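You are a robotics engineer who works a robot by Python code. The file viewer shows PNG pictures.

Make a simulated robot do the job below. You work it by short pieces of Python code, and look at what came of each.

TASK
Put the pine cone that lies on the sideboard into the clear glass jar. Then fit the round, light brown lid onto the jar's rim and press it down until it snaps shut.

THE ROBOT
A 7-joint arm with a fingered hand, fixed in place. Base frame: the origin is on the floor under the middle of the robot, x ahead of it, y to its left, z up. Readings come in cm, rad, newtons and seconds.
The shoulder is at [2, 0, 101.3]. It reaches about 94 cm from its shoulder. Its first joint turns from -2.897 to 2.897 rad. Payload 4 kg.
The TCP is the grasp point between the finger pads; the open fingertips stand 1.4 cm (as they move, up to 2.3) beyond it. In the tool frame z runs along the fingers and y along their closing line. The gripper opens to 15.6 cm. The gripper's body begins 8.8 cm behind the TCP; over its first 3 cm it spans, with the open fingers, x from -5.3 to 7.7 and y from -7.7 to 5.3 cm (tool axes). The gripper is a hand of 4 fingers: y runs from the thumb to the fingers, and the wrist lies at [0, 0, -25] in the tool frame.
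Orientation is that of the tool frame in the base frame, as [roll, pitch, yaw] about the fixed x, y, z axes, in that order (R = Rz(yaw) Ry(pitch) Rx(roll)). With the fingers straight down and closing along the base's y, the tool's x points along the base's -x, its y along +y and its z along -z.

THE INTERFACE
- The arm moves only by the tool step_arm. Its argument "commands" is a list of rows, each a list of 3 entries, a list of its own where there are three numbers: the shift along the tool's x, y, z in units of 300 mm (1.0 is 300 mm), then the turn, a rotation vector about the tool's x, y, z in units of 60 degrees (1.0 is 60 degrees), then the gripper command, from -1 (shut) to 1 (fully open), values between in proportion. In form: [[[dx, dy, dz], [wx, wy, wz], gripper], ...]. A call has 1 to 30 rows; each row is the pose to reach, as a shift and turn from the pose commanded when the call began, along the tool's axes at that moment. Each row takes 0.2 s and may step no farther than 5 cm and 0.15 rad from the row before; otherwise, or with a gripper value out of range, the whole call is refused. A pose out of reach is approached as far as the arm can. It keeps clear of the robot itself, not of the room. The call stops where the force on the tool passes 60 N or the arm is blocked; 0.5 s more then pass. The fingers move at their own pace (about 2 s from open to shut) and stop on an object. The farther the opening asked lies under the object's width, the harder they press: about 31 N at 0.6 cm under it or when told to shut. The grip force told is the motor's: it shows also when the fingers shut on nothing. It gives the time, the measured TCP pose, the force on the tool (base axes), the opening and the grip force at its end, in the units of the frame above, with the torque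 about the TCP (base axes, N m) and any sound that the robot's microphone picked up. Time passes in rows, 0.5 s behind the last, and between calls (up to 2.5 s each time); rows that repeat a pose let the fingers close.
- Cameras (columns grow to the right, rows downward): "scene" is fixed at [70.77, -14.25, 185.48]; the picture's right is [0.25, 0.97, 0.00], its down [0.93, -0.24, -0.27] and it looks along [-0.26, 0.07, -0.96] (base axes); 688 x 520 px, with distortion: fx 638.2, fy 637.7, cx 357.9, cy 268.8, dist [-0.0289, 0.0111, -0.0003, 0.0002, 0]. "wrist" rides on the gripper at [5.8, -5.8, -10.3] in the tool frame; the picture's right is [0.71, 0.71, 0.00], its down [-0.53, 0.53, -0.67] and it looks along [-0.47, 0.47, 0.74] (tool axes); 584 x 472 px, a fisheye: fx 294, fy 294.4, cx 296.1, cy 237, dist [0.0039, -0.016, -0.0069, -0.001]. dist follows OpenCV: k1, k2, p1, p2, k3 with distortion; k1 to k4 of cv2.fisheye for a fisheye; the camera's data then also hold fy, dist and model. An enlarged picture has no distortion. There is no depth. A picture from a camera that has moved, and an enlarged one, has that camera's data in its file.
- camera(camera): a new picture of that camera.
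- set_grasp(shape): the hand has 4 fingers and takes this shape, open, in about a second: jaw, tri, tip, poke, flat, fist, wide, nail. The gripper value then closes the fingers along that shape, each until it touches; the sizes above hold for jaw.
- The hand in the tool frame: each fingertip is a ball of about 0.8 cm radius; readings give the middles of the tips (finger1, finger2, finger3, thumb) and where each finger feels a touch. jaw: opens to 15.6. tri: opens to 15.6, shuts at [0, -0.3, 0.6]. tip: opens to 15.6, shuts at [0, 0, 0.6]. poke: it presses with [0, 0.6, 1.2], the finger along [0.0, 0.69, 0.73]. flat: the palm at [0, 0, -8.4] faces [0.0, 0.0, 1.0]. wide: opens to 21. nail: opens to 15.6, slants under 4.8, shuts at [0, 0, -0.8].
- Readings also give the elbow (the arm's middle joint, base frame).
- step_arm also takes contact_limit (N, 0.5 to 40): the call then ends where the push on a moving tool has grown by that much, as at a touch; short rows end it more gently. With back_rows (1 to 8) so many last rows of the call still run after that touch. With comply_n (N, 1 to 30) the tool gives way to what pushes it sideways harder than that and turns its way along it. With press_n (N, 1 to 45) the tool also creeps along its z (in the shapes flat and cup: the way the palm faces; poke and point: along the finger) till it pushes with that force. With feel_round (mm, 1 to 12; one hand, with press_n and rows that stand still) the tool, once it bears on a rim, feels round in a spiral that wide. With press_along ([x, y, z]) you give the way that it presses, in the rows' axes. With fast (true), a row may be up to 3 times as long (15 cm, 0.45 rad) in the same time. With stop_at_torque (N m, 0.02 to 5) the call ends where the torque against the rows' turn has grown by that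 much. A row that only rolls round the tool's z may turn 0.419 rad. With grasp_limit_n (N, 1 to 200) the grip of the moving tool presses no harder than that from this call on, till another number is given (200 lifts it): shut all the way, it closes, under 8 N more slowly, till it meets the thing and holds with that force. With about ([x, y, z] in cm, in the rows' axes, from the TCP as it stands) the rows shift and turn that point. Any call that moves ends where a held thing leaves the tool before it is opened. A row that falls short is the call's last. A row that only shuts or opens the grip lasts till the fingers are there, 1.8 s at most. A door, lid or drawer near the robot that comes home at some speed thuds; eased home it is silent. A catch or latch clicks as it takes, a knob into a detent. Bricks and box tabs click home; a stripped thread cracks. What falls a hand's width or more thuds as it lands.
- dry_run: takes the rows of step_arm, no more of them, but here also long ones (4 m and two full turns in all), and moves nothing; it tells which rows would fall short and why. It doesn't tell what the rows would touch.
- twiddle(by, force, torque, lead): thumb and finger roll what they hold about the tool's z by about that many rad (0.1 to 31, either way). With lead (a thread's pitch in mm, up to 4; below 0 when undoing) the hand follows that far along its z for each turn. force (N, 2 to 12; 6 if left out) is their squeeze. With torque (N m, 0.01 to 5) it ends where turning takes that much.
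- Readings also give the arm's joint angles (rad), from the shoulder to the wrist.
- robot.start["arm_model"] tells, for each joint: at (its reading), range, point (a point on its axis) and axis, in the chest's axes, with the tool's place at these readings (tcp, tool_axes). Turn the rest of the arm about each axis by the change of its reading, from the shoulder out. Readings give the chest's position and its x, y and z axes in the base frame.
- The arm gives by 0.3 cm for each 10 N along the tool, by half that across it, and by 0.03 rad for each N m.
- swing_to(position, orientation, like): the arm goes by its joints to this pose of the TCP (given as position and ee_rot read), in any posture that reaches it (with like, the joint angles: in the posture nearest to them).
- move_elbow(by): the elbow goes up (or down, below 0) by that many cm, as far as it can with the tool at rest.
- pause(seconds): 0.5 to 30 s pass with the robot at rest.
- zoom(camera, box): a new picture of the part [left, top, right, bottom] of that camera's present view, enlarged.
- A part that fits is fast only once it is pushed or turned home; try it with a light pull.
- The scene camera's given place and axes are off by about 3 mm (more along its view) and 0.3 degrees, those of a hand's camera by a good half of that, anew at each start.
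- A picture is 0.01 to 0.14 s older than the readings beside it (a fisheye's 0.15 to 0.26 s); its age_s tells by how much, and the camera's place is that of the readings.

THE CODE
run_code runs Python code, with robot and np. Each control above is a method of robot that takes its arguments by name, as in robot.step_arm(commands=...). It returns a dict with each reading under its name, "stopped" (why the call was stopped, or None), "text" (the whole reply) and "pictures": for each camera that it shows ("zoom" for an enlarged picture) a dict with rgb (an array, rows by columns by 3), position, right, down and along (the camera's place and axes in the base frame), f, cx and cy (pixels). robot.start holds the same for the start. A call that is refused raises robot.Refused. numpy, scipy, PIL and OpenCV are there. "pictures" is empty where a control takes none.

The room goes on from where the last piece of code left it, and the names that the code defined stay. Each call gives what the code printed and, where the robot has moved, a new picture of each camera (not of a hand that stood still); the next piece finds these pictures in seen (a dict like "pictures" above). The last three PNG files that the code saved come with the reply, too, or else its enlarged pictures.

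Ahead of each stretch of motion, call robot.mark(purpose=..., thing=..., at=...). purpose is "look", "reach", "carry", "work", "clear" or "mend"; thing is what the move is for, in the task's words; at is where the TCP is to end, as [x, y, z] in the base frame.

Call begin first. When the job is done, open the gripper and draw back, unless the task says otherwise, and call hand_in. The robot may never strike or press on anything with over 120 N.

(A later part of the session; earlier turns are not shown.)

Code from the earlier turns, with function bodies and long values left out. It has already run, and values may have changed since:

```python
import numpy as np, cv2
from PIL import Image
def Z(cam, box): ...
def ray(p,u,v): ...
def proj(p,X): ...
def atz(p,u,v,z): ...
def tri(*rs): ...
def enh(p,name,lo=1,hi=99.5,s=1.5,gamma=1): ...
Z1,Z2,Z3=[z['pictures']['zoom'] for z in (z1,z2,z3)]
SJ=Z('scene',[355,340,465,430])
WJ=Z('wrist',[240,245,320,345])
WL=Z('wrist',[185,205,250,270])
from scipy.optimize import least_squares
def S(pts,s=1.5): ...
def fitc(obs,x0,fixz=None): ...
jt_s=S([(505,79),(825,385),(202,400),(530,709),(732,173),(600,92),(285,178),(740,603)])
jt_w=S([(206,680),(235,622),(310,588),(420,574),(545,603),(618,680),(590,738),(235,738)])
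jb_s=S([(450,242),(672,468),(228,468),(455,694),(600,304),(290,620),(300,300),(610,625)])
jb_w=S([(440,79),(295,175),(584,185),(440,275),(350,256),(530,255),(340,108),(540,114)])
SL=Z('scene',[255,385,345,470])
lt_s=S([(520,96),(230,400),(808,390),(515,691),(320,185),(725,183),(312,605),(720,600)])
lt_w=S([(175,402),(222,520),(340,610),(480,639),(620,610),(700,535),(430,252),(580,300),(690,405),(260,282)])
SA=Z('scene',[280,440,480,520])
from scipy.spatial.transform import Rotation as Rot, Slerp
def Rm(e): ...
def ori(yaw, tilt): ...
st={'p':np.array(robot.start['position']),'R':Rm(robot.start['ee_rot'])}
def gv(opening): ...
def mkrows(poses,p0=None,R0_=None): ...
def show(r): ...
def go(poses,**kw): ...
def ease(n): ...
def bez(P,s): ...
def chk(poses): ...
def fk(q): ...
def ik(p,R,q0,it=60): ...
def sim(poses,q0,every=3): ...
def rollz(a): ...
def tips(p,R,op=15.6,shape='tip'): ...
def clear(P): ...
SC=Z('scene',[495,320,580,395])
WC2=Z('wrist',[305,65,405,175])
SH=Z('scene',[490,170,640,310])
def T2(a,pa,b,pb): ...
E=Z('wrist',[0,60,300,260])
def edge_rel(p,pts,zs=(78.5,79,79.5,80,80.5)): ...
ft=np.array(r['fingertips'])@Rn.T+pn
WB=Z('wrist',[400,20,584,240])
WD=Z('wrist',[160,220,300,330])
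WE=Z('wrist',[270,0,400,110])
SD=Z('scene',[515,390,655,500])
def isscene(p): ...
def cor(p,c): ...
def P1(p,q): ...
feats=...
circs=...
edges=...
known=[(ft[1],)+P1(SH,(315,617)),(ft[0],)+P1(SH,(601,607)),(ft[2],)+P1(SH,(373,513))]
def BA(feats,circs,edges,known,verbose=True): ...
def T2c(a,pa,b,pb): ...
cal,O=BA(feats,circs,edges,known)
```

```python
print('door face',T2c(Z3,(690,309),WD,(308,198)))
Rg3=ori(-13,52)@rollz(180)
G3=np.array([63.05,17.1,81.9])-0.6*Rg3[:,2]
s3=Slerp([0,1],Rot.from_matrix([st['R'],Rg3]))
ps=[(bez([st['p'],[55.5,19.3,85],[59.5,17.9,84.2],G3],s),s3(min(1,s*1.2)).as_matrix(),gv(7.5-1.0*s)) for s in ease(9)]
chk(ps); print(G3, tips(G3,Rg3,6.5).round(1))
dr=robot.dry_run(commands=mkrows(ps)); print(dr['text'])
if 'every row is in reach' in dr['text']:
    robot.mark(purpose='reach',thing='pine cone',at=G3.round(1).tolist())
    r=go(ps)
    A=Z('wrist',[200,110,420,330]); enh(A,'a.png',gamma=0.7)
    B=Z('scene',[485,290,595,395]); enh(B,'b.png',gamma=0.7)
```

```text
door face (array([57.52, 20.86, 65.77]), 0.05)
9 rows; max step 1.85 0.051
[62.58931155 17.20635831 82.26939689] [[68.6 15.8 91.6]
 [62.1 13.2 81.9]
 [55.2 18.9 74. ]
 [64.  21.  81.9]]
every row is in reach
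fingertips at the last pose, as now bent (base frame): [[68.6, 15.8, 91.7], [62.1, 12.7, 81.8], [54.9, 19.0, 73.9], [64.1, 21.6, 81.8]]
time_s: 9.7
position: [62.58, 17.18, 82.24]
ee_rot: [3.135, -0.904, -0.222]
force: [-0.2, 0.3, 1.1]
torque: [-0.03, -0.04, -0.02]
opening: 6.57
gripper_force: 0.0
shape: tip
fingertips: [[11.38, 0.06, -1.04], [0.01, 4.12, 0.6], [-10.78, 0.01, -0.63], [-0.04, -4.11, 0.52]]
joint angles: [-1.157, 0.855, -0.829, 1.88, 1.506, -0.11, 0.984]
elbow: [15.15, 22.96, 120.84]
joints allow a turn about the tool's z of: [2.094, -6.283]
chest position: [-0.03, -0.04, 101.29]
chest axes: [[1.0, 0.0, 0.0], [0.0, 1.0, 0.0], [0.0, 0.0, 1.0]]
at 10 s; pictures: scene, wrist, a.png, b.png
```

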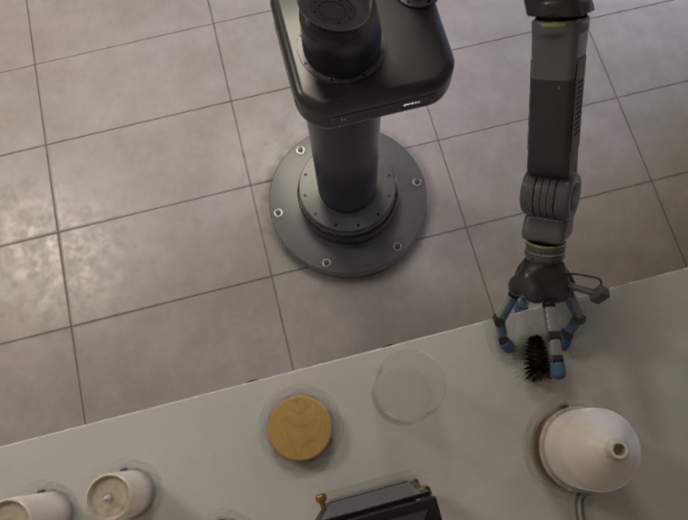

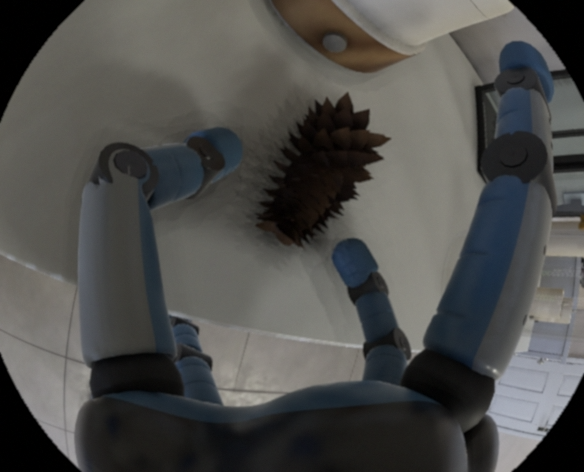

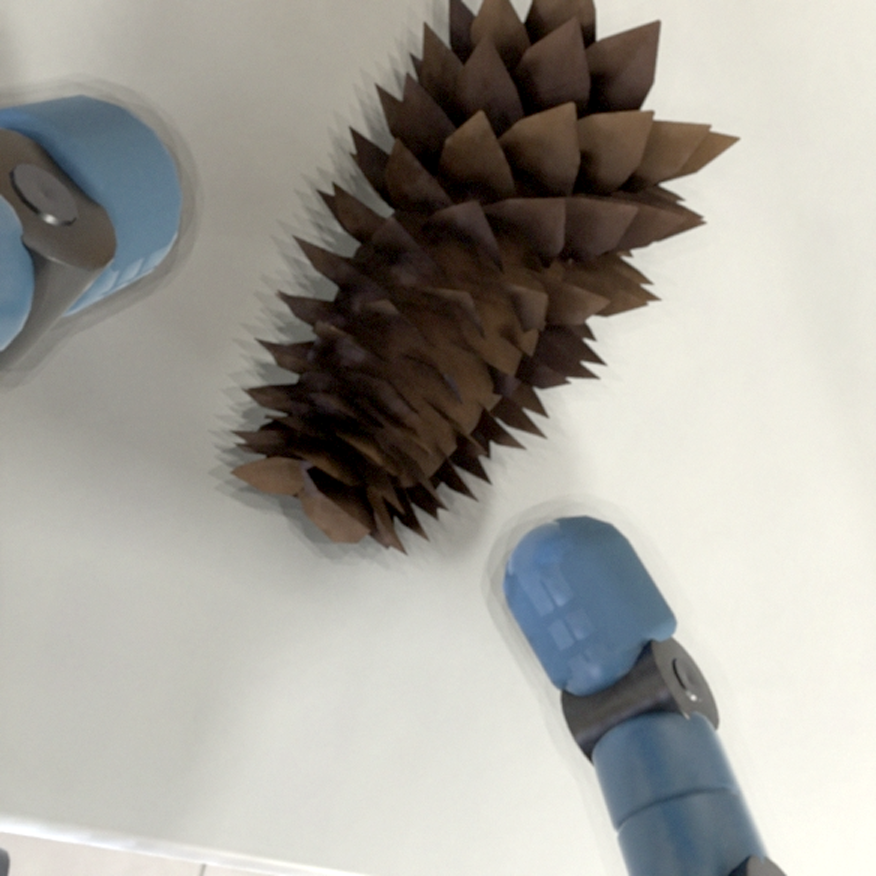

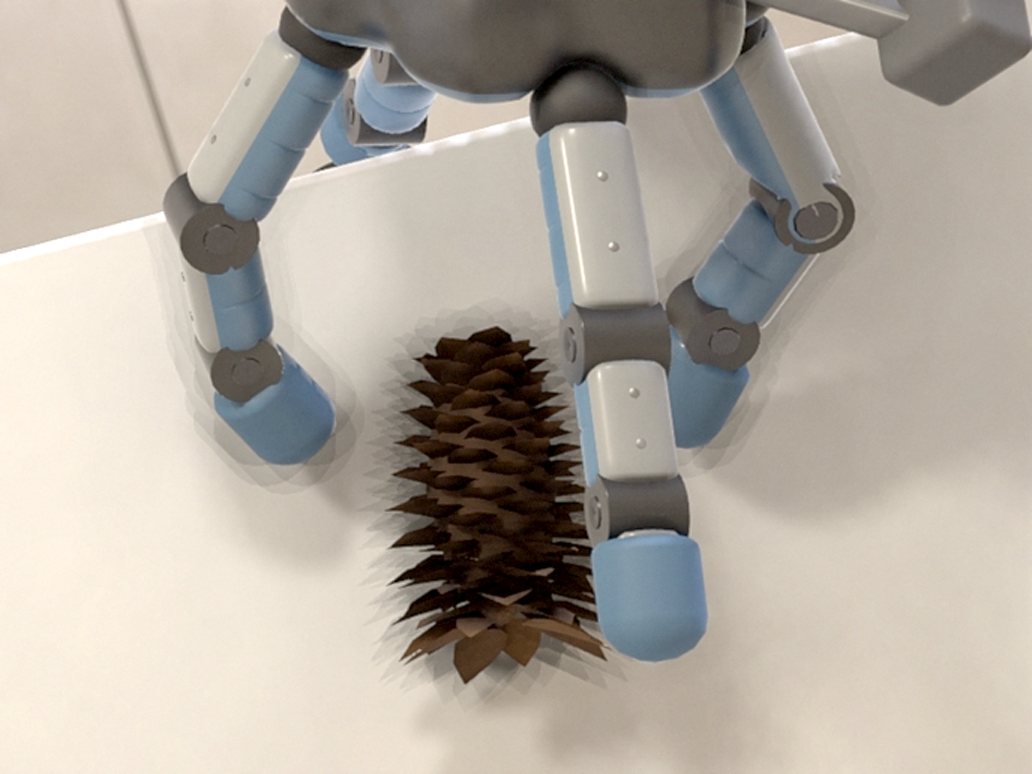

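```python
def draw(p,curves,name,s=1.5,gamma=0.7,c=None):
    a=enh(p,name,s=s,gamma=gamma).copy(); pc=cor(p,cal if c is None else c)
    for X,col in curves:
        uv=(proj(pc,np.array(X))+0.5)*s-0.5
        for q in uv:
            if np.all(np.abs(q)<5000): cv2.circle(a,(int(round(q[0])),int(round(q[1]))),2,col,-1)
    Image.fromarray(a).save(name)
def ring(c,rad,n=(0,0,1),k=72):
    n=np.array(n,float);n/=np.linalg.norm(n);u=np.cross(n,[0.3,0.9,0.1]);u/=np.linalg.norm(u);v=np.cross(n,u)
    t=np.linspace(0,2*np.pi,k,endpoint=False); return np.array(c)+rad*(np.outer(np.cos(t),u)+np.outer(np.sin(t),v))
a0=np.array([61.5,17.5,81.95]); a1=np.array([68.0,15.95,82.3]); ax=(a1-a0)/np.linalg.norm(a1-a0)
Rn=Rm(r['ee_rot']); pn=np.array(r['position']); ft=np.array(r['fingertips'])@Rn.T+pn
cv=[(np.linspace(a0,a1,30),(255,0,0)),(ring(a0+1.6*ax,1.9,ax),(0,255,0)),(ring(a0+5.8*ax,2.45,ax),(0,255,0)),(np.linspace(ft[1],ft[3],30),(255,255,0))]
draw(A,cv,'a.png'); draw(B,cv,'b.png')
```

```text
at 10 s; pictures: a.png, b.png
```

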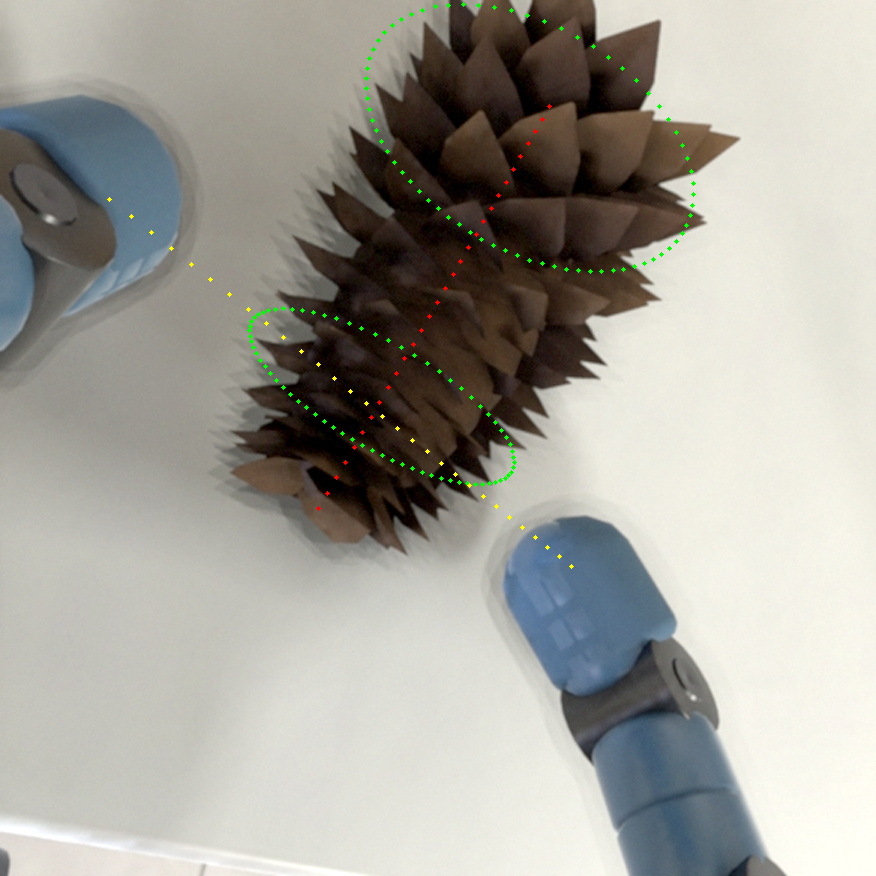

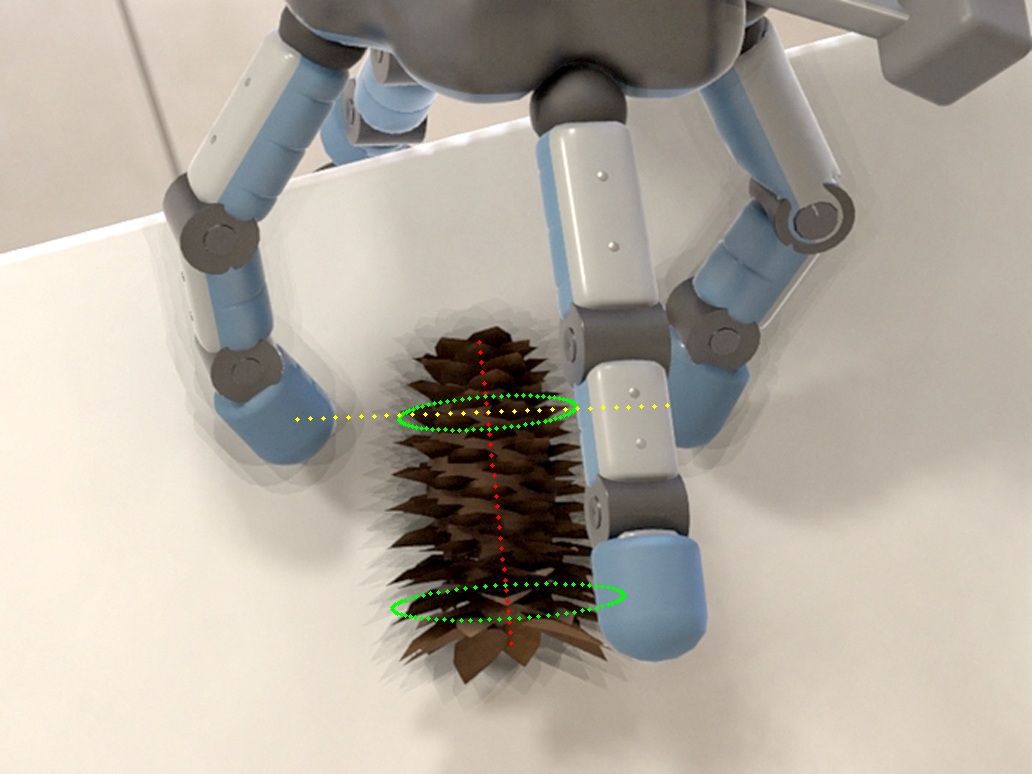

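```python
r=go([(st['p'],st['R'],-1)]*2,grasp_limit_n=10)
A=Z('wrist',[200,80,420,300]); enh(A,'a.png',gamma=0.7)
B=Z('scene',[485,290,595,395]); enh(B,'b.png',gamma=0.7)
```

```text
time_s: 12.1
position: [62.57, 17.21, 82.26]
ee_rot: [3.134, -0.907, -0.222]
force: [0.6, 0.8, -0.9]
mean force: [-0.03, 0.22, 0.04]
torque: [0.0, 0.01, 0.0]
opening: 3.03
gripper_force: 10.0
shape: tip
fingertips: [[10.03, -0.06, 0.03], [-0.01, 2.21, 0.53], [-10.13, 0.0, 0.05], [-0.03, -2.26, 0.65]]
touch: [-, [0.09, 1.8, 0.66], -, [-0.14, -1.55, 0.74]]
joint angles: [-1.157, 0.855, -0.829, 1.88, 1.504, -0.112, 0.986]
elbow: [15.05, 22.45, 120.72]
joints allow a turn about the tool's z of: [2.094, -6.283]
chest position: [-0.03, -0.04, 101.29]
chest axes: [[1.0, 0.0, 0.0], [0.0, 1.0, 0.0], [0.0, 0.0, 1.0]]
at 12 s; pictures: scene, wrist, a.png, b.png
```

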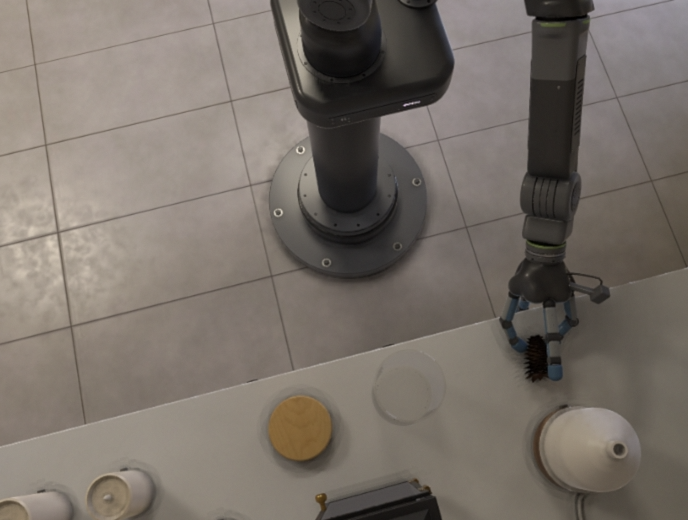

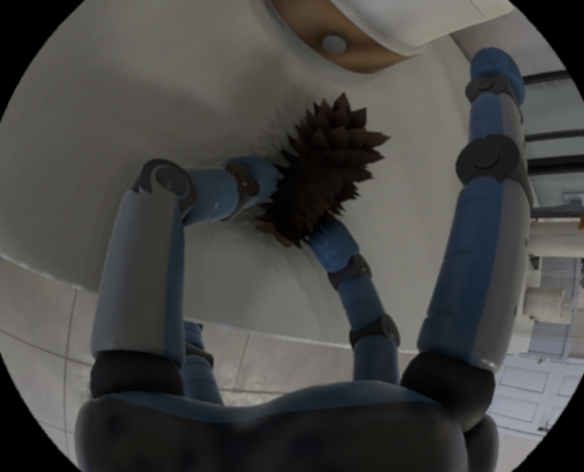

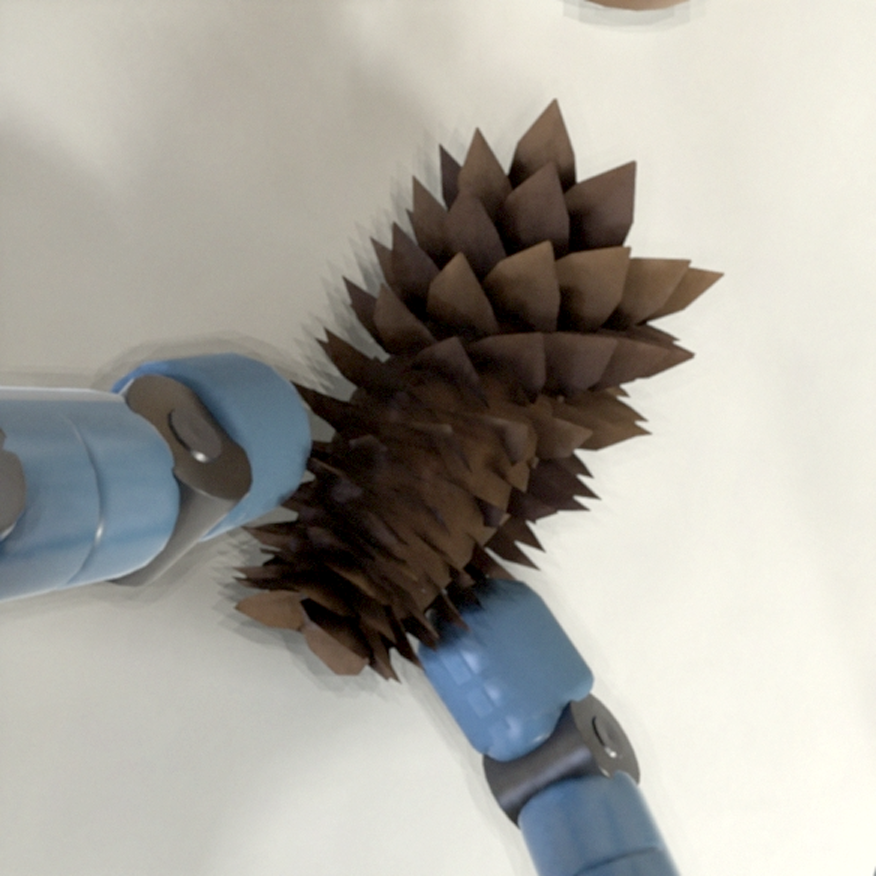

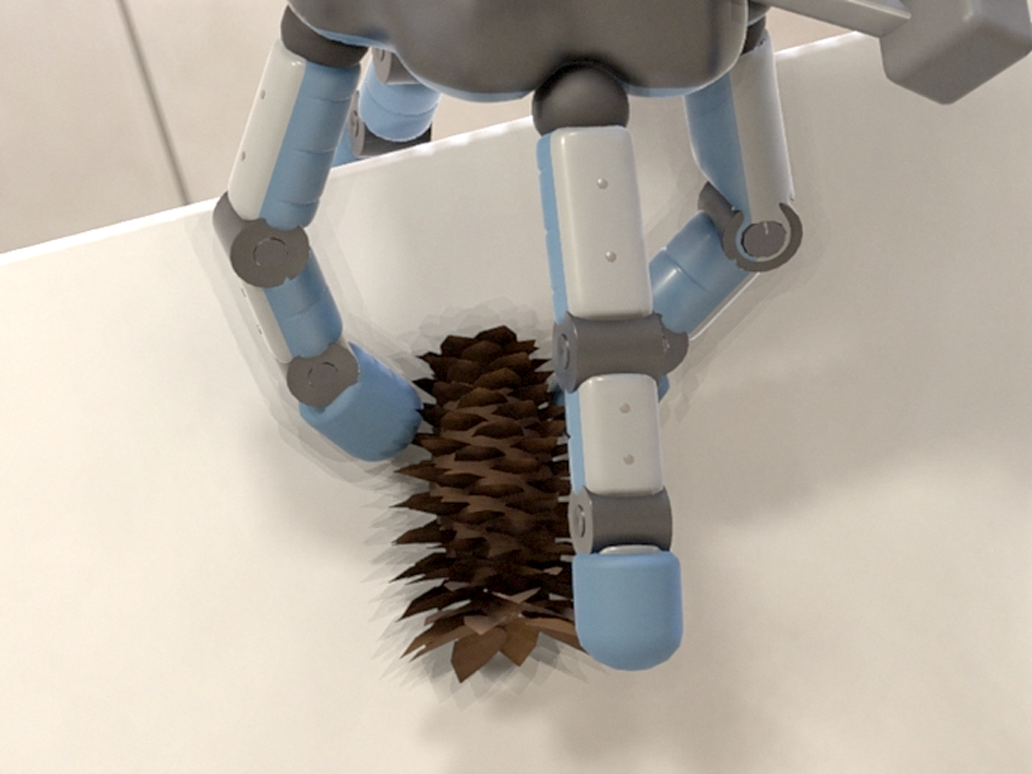

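```python
JC=np.array([64.9,-5.87,96.4])
def clear(P):
    x,y,z=P
    d={}
    d['board']=min(np.linalg.norm([max(56.7-x,0),max(z-80,77.5-z,0)]),np.hypot(max(57.5-x,0),max(z-80,0)))
    d['jar']=np.hypot(max(np.hypot(x-JC[0],y-JC[1])-5.0,0),max(z-JC[2],0))
    d['lantern']=np.linalg.norm([max(77.7-x,0),max(y+7.3,-24-y,0),max(z-116,0)])
    d['knob']=np.linalg.norm([x-77,y+21.5,z-94])-1.5
    d['diff']=np.hypot(max(np.hypot(x-80,y-18.1)-7,0),max(z-99,0))
    k=min(d,key=d.get); return k,round(float(d[k]),1)
cax=np.array([0.656,0,0.755]); cp=np.array([0,0,0.6])
conepts=np.vstack([ring(cp+5.5*cax,2.5,cax,12),ring(cp-1.6*cax,1.5,cax,6)])
idle=np.array([[10.1,0,0],[-10.1,0,0],[-8.9,0,-2],[8.9,0,-2]])
Rj=ori(-135,-20)@rollz(180); hd=np.array([-1,-1,0])/np.sqrt(2)
Pin=JC-0.6*hd+[0,0,0.3]-0.6*Rj[:,2]*[1,1,0]
Pab=Pin+[0,0,7.3]
print(Pin,Pab,'cone axis',(Rj@cax).round(2),'lowest',(conepts@Rj.T+Pab)[:,2].min())
p0=st['p'].copy(); Ra=st['R'].copy()
def ypt(s):  # heading, tilt
    u=np.clip((s-0.06)/0.94,0,1); u=u*u*(3-2*u)*0.5+u*0.5
    return Slerp([0,1],Rot.from_matrix([Ra,Rj]))(u).as_matrix()
ctrl=[p0,p0-9*Ra[:,2],[57,17,104],[62,3,107.5],Pab]
car=[(bez(ctrl,s),ypt(s),-1) for s in ease(25)]
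chk(car)
for i,(p,R,g) in enumerate(car):
    if i<8 or i%2==0: print(i+1,p.round(1),min((clear(t) for t in idle@R.T+p),key=lambda a:a[1]),min((clear(t) for t in conepts@R.T+p),key=lambda a:a[1]))
print(robot.dry_run(commands=mkrows(car+[(Pin,Rj,-1)]))['text'])
_=sim(car,r['joint angles'],2)
```

```text
[65.17915721 -5.59084279 96.7       ] [ 65.17915721  -5.59084279 104.        ] cone axis [-0.25 -0.25 -0.93] lowest 97.4187005327323
25 rows; max step 2.27 0.165
1 [62.5 17.2 82.4] ('board', 1.1) ('board', 0.0)
2 [62.1 17.3 82.7] ('board', 1.4) ('board', 0.1)
3 [61.6 17.4 83.2] ('board', 2.0) ('board', 0.7)
4 [60.9 17.5 84.1] ('board', 2.3) ('board', 1.5)
5 [60.2 17.6 85.3] ('board', 2.6) ('board', 2.6)
6 [59.4 17.6 86.9] ('board', 3.3) ('board', 4.0)
7 [58.8 17.4 88.8] ('board', 4.1) ('board', 5.7)
8 [58.4 17.  90.8] ('board', 5.6) ('board', 7.4)
9 [58.2 16.4 92.9] ('board', 7.6) ('diff', 8.8)
11 [58.3 14.5 96.8] ('jar', 9.1) ('diff', 10.0)
13 [ 59.   11.8 100.3] ('jar', 7.7) ('jar', 7.9)
15 [ 60.1   8.4 102.9] ('jar', 7.3) ('jar', 5.8)
17 [ 61.5   4.4 104.5] ('jar', 7.1) ('jar', 3.8)
19 [ 63.    0.2 105.1] ('jar', 6.6) ('jar', 2.3)
21 [ 64.3  -3.1 104.8] ('jar', 6.1) ('jar', 1.7)
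23 [ 65.   -5.  104.2] ('jar', 5.9) ('jar', 1.2)
25 [ 65.2  -5.6 104. ] ('jar', 5.8) ('jar', 1.0)
every row is in reach
fingertips at the last pose, as now bent (base frame): [[58.6, -12.2, 93.2], [63.8, -3.9, 96.2], [71.9, 1.2, 100.1], [66.9, -7.0, 96.1]]
1 [-1.16  0.85 -0.83  1.88  1.51 -0.11  0.98] 0.0 [ 15.  23. 121.]
3 [-1.19  0.81 -0.84  1.91  1.58 -0.13  0.9 ] 0.0 [ 14.  22. 122.]
5 [-1.14  0.68 -0.74  1.94  1.82 -0.23  0.63] 0.0 [ 14.  19. 125.]
7 [-1.    0.5  -0.56  1.92  2.11 -0.4   0.39] 0.0 [ 14.  15. 128.]
9 [-0.87  0.39 -0.44  1.85  2.4  -0.56  0.25] 0.0 [ 13.  11. 130.]
11 [-0.75  0.34 -0.38  1.73  2.67 -0.72  0.19] 0.0 [ 13.   9. 131.]
13 [-0.63  0.33 -0.37  1.6   2.91 -0.88  0.18] 0.0 [ 14.   7. 131.]
15 [-0.5   0.36 -0.38  1.45  3.14 -1.03  0.22] 0.0 [ 16.   6. 131.]
17 [-0.35  0.42 -0.4   1.31  3.34 -1.16  0.27] 0.0 [ 18.   4. 130.]
19 [-0.21  0.5  -0.41  1.18  3.52 -1.27  0.34] 0.0 [ 21.   2. 128.]
21 [-0.1   0.58 -0.41  1.08  3.63 -1.34  0.4 ] 0.0 [ 23.   1. 127.]
23 [-0.04  0.62 -0.4   1.03  3.68 -1.37  0.42] 0.0 [ 24.  -1. 126.]
25 [-0.02  0.64 -0.4   1.02  3.69 -1.38  0.43] 0.0 [ 24.  -1. 125.]
at 12 s; pictures: scene, wrist
```

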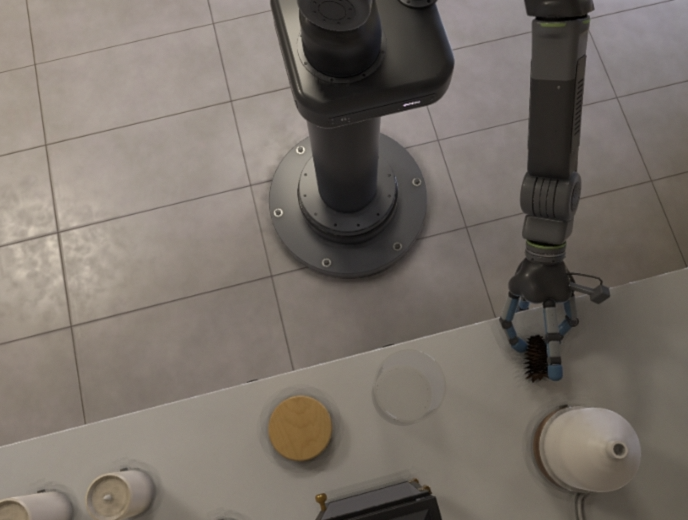

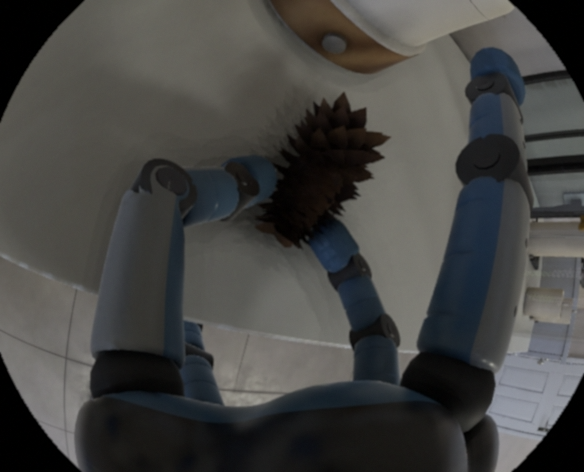

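```python
Pab=Pin+[0,0,7.7]
def ypt(s):
    u=np.clip((s-0.05)/0.95,0,1); u=u*u*(3-2*u)*0.3+u*0.7
    return Slerp([0,1],Rot.from_matrix([Ra,Rj]))(u).as_matrix()
ctrl=[p0,p0-9*Ra[:,2]+[0,0,1],[57,17,104],[62,3,108.5],Pab]
car=[(bez(ctrl,s),ypt(s),-1) for s in ease(26)]
chk(car)
print([min((clear(t) for t in idle@R.T+p),key=lambda a:a[1]) for p,R,g in car[:7]])
dr=robot.dry_run(commands=mkrows(car+[(Pin,Rj,-1)])); print(dr['text'])
if 'every row is in reach' in dr['text']:
    robot.mark(purpose='carry',thing='pine cone',at=Pin.round(1).tolist())
    r=go(car)
    A=Z('wrist',[170,70,470,370]); B=Z('scene',[340,320,480,450])
    cv=[(ring(JC,5.0),(255,0,0))]
    draw(A,cv,'a.png'); draw(B,cv,'b.png')
```

```text
26 rows; max step 2.18 0.145
[('board', 1.1), ('board', 1.4), ('board', 1.9), ('board', 2.2), ('board', 2.4), ('board', 3.1), ('board', 3.9)]
every row is in reach
fingertips at the last pose, as now bent (base frame): [[58.6, -12.2, 93.2], [63.8, -3.9, 96.2], [71.9, 1.2, 100.1], [66.9, -7.0, 96.1]]
time_s: 17.9
position: [65.26, -5.62, 104.52]
ee_rot: [-3.141, 0.352, -2.356]
force: [0.0, -0.4, -0.7]
torque: [-0.01, -0.02, -0.05]
opening: 2.44
gripper_force: 9.7
shape: tip
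fingertips: [[9.52, -0.04, 0.29], [0.03, 1.95, 0.58], [-8.97, -0.03, 0.57], [-0.02, -1.86, 0.47]]
touch: [-, [0.04, 1.39, 0.63], -, [-0.01, -1.2, 0.71]]
joint angles: [0.667, 0.764, 0.937, 1.002, 2.78, -1.346, 0.845]
elbow: [22.65, -12.41, 123.44]
joints allow a turn about the tool's z of: [2.094, -4.014]
chest position: [-0.03, -0.04, 101.29]
chest axes: [[1.0, 0.0, 0.0], [0.0, 1.0, 0.0], [0.0, 0.0, 1.0]]
at 18 s; pictures: scene, wrist, a.png, b.png
```

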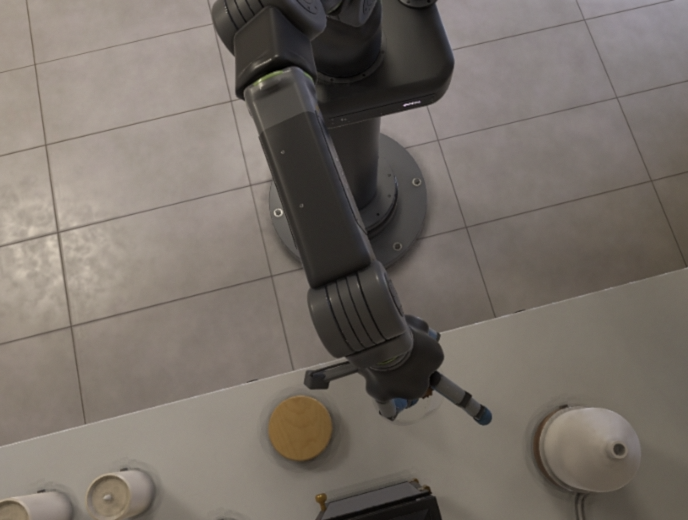

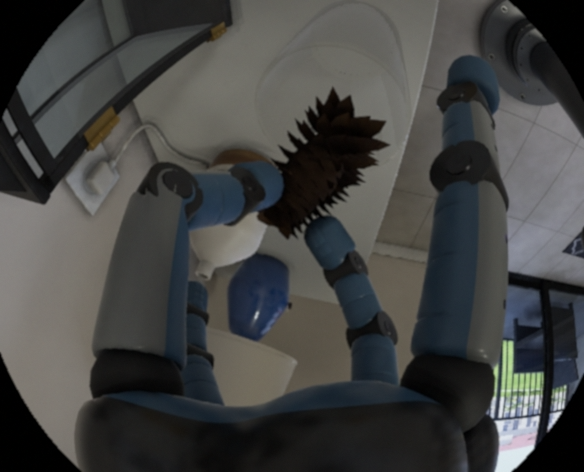

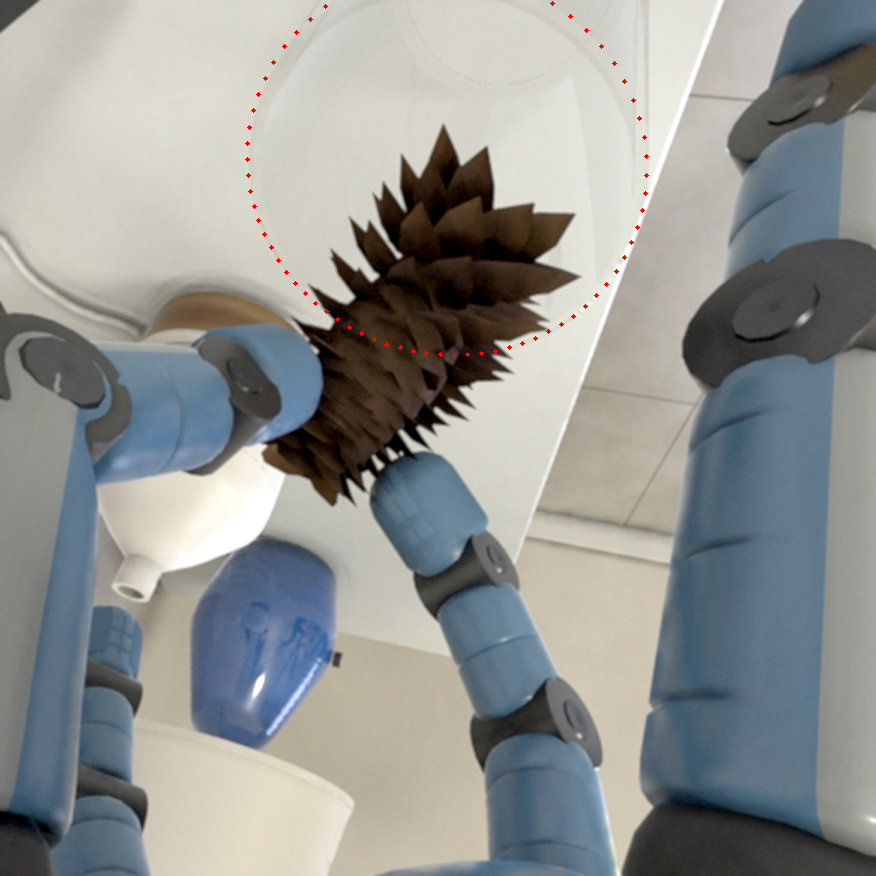

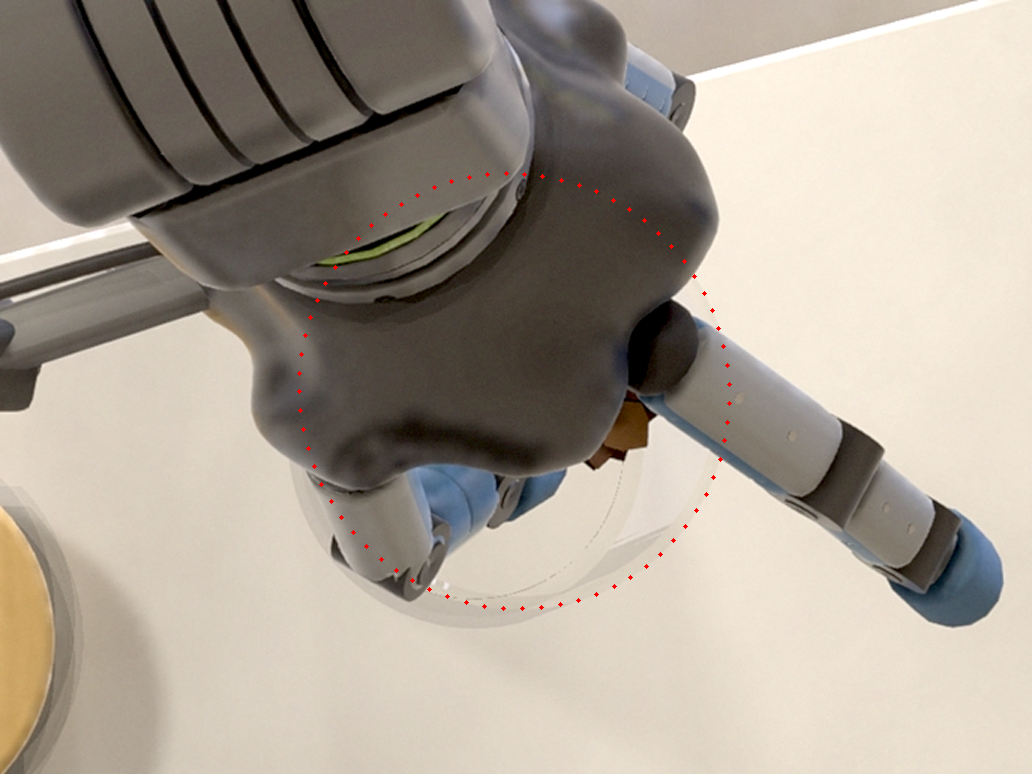

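```python
WR=Z('wrist',[240,0,430,190])
Pin2=Pin+[0.1,0.05,-0.2]
dn=[(st['p']+(Pin2-st['p'])*s,Rj,-1) for s in ease(7)]
r=go(dn)
if r['stopped'] is None:
    robot.mark(purpose='clear',thing='pine cone',at=Pin2.round(1).tolist())
    r=go([(Pin2,Rj,gv(3.9))]*2)
enh(WR,'a.png',lo=15,hi=99)
```

```text
time_s: 19.8
position: [65.26, -5.5, 96.59]
ee_rot: [-3.139, 0.35, -2.354]
force: [0.3, 0.4, -0.2]
torque: [0.02, -0.03, -0.03]
opening: 2.44
gripper_force: 9.9
shape: tip
fingertips: [[9.52, -0.04, 0.29], [0.1, 1.83, 0.53], [-8.97, -0.03, 0.57], [-0.02, -1.86, 0.47]]
touch: [-, [0.1, 1.4, 0.7], -, [0.02, -1.3, 0.71]]
joint angles: [0.817, 0.932, 1.194, 1.194, 2.489, -1.218, 0.977]
elbow: [22.95, -17.03, 119.6]
joints allow a turn about the tool's z of: [2.094, -4.189]
chest position: [-0.03, -0.04, 101.29]
chest axes: [[1.0, 0.0, 0.0], [0.0, 1.0, 0.0], [0.0, 0.0, 1.0]]
time_s: 21.6
position: [65.22, -5.53, 96.57]
ee_rot: [-3.139, 0.35, -2.354]
force: [0.1, 0.9, 0.8]
mean force: [-0.04, -0.04, -0.02]
torque: [0.02, -0.01, 0.01]
opening: 3.86
gripper_force: 0.0
shape: tip
fingertips: [[11.09, 0.02, -0.84], [-0.04, 2.76, 0.62], [-11.2, -0.05, -0.98], [0.0, -2.75, 0.61]]
joint angles: [0.817, 0.93, 1.194, 1.197, 2.491, -1.218, 0.976]
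elbow: [22.95, -17.03, 119.6]
joints allow a turn about the tool's z of: [2.094, -4.189]
chest position: [-0.03, -0.04, 101.29]
chest axes: [[1.0, 0.0, 0.0], [0.0, 1.0, 0.0], [0.0, 0.0, 1.0]]
at 22 s; pictures: scene, wrist, a.png
```

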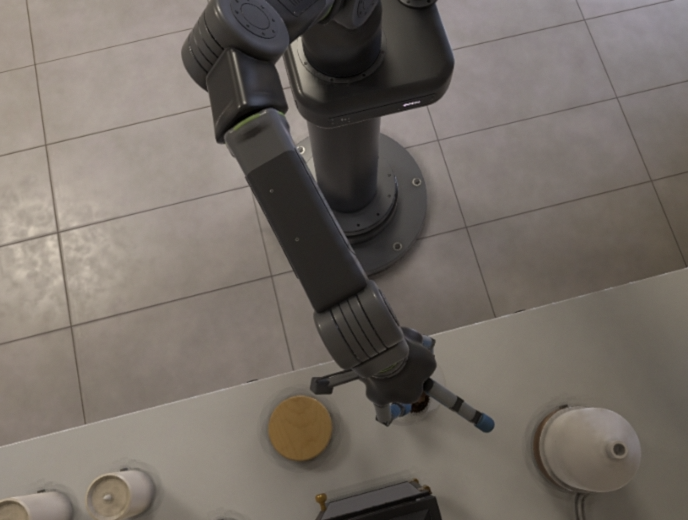

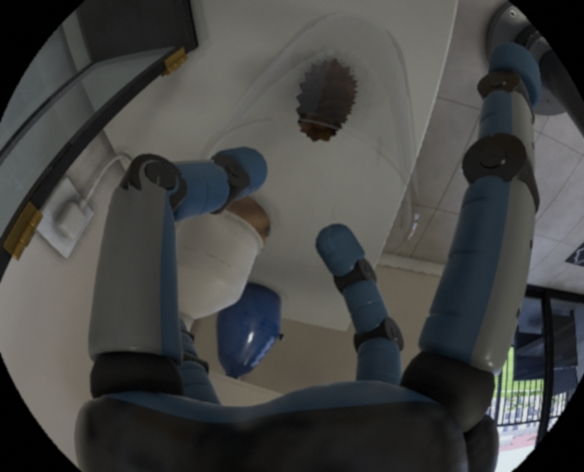

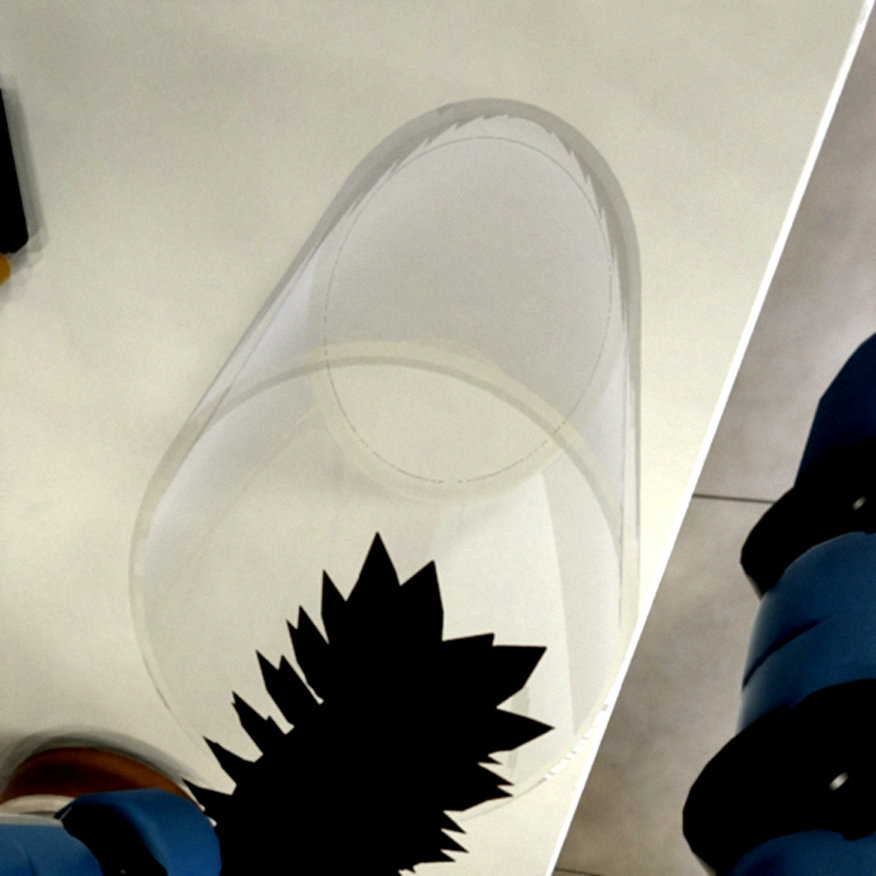

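```python
WR2=Z('wrist',[190,0,440,260])
LC=np.array([66.07,-22.99,82.3])
Rl=ori(-135,0)@rollz(180)
Hov=np.array([65.4,-22.7,87.5])
ctrl=[st['p'],st['p']+[-0.3,-0.3,9],[62,-15,106],[62.5,-22.5,98],Hov]
s4=Slerp([0,1],Rot.from_matrix([Rj,Rl]))
ps=[]
for s in ease(16):
    op=3.9+(15.6-3.9)*np.clip((s-0.12)/0.7,0,1)
    ps.append((bez(ctrl,s),s4(min(1,s*1.2)).as_matrix(),gv(op)))
chk(ps)
for p,R,g in ps: print(p.round(1),round((g+1)*7.8,1),min((clear(t) for t in tips(p,R,(g+1)*7.8)),key=lambda a:a[1]))
Gl=np.array([LC[0],LC[1],82.2])
dr=robot.dry_run(commands=mkrows(ps+[(Gl,Rl,1)])); print(dr['text'])
```

```text
16 rows; max step 3.07 0.035
[65.3 -5.6 96.9] 3.9 ('jar', 0.0)
[65.2 -5.7 97.9] 3.9 ('jar', 0.9)
[65.  -6.1 99.4] 3.9 ('jar', 2.5)
[ 64.7  -7.  101.1] 4.7 ('jar', 4.1)
[ 64.3  -8.5 102.3] 6.1 ('jar', 5.4)
[ 63.9 -10.3 102.9] 7.5 ('jar', 5.9)
[ 63.6 -12.4 102.8] 8.9 ('jar', 5.9)
[ 63.3 -14.5 102.1] 10.3 ('jar', 5.6)
[ 63.2 -16.5 100.8] 11.6 ('jar', 5.3)
[ 63.2 -18.5  99. ] 13.0 ('jar', 5.1)
[ 63.4 -20.1  96.7] 14.4 ('jar', 4.4)
[ 63.9 -21.5  94. ] 15.6 ('jar', 5.3)
[ 64.4 -22.3  91.3] 15.6 ('lantern', 5.3)
[ 64.9 -22.6  89.2] 15.6 ('lantern', 4.8)
[ 65.3 -22.7  87.9] 15.6 ('lantern', 4.5)
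[ 65.4 -22.7  87.5] 15.6 ('lantern', 4.4)
every row is in reach
fingertips at the last pose, as now bent (base frame): [[58.3, -30.8, 83.0], [64.2, -21.1, 81.6], [74.0, -15.0, 83.1], [68.0, -24.9, 81.6]]
at 22 s; pictures: scene, wrist, 054_zoom.png
```

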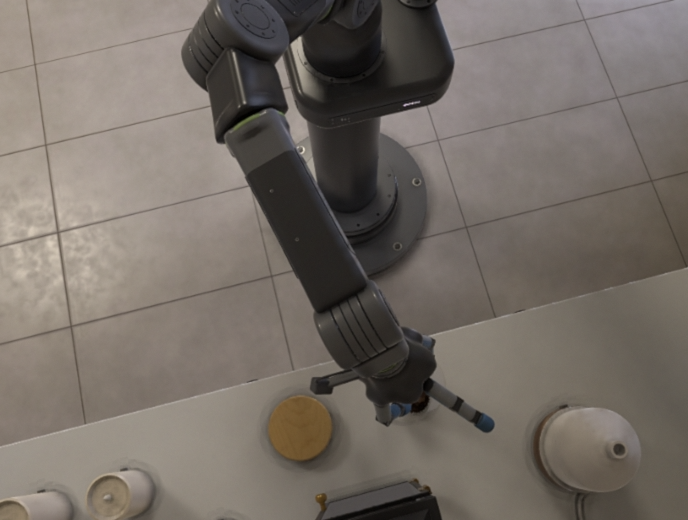

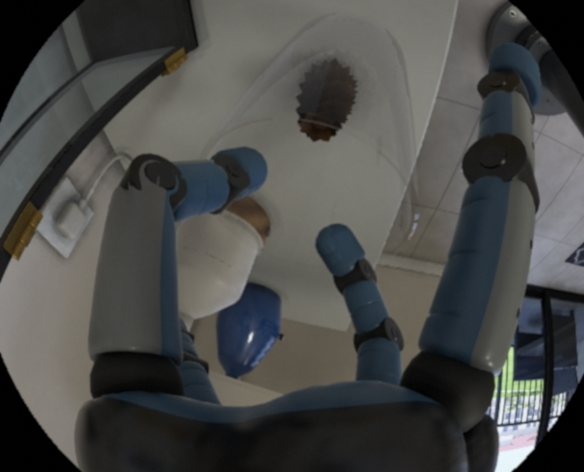

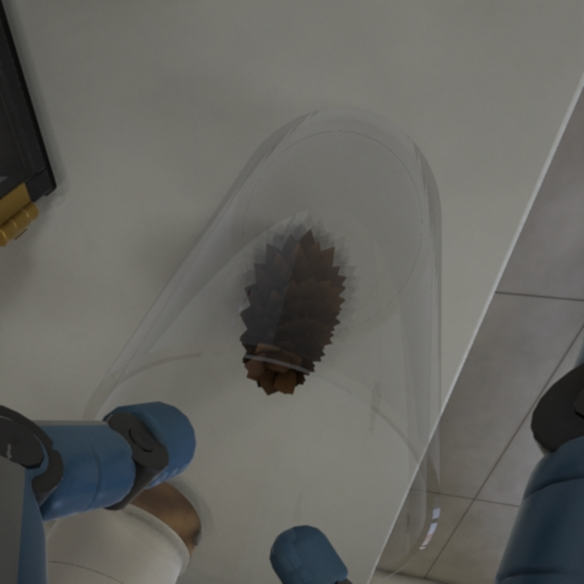

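```python
robot.mark(purpose='reach',thing='round light brown lid',at=Gl.round(1).tolist())
r=go(ps,grasp_limit_n=200)
r=robot.set_grasp(shape='jaw'); print(r['text'])
WL2=Z('wrist',[190,70,420,300]); SL2=Z('scene',[240,330,460,495])
cv=[(ring(LC,5.0),(255,0,0)),(ring(LC-[0,0,1.5],5.0),(0,255,0)),(ring(JC,5.0),(255,0,0))]
draw(WL2,cv,'a.png'); draw(SL2,cv,'b.png')
```

```text
time_s: 25.4
position: [65.28, -22.65, 87.6]
ee_rot: [-3.138, 0.001, -2.354]
force: [0.2, 0.3, -0.6]
torque: [0.02, 0.04, 0.01]
opening: 15.31
gripper_force: 0.1
shape: tip
fingertips: [[11.09, 0.02, -0.84], [0.06, 8.6, 0.58], [-11.2, -0.05, -0.98], [-0.03, -8.6, 0.57]]
joint angles: [0.609, 1.21, 0.96, 0.609, 2.265, -1.552, 0.661]
elbow: [29.24, -15.22, 110.51]
joints allow a turn about the tool's z of: [2.443, -3.665]
chest position: [-0.03, -0.04, 101.29]
chest axes: [[1.0, 0.0, 0.0], [0.0, 1.0, 0.0], [0.0, 0.0, 1.0]]
time_s: 26.3
position: [65.28, -22.63, 87.61]
ee_rot: [-3.138, 0.001, -2.354]
force: [0.6, 0.8, -0.4]
torque: [-0.01, -0.01, 0.01]
opening: 15.42
gripper_force: 0.0
shape: jaw
fingertips: [[8.68, 0.03, 0.56], [0.06, 8.6, 0.58], [-8.75, 0.02, 0.52], [-0.03, -8.6, 0.57]]
joint angles: [0.609, 1.21, 0.96, 0.609, 2.265, -1.552, 0.663]
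elbow: [29.43, -15.51, 111.0]
chest position: [-0.03, -0.04, 101.29]
chest axes: [[1.0, 0.0, 0.0], [0.0, 1.0, 0.0], [0.0, 0.0, 1.0]]
at 26 s; pictures: scene, wrist, a.png, b.png
```

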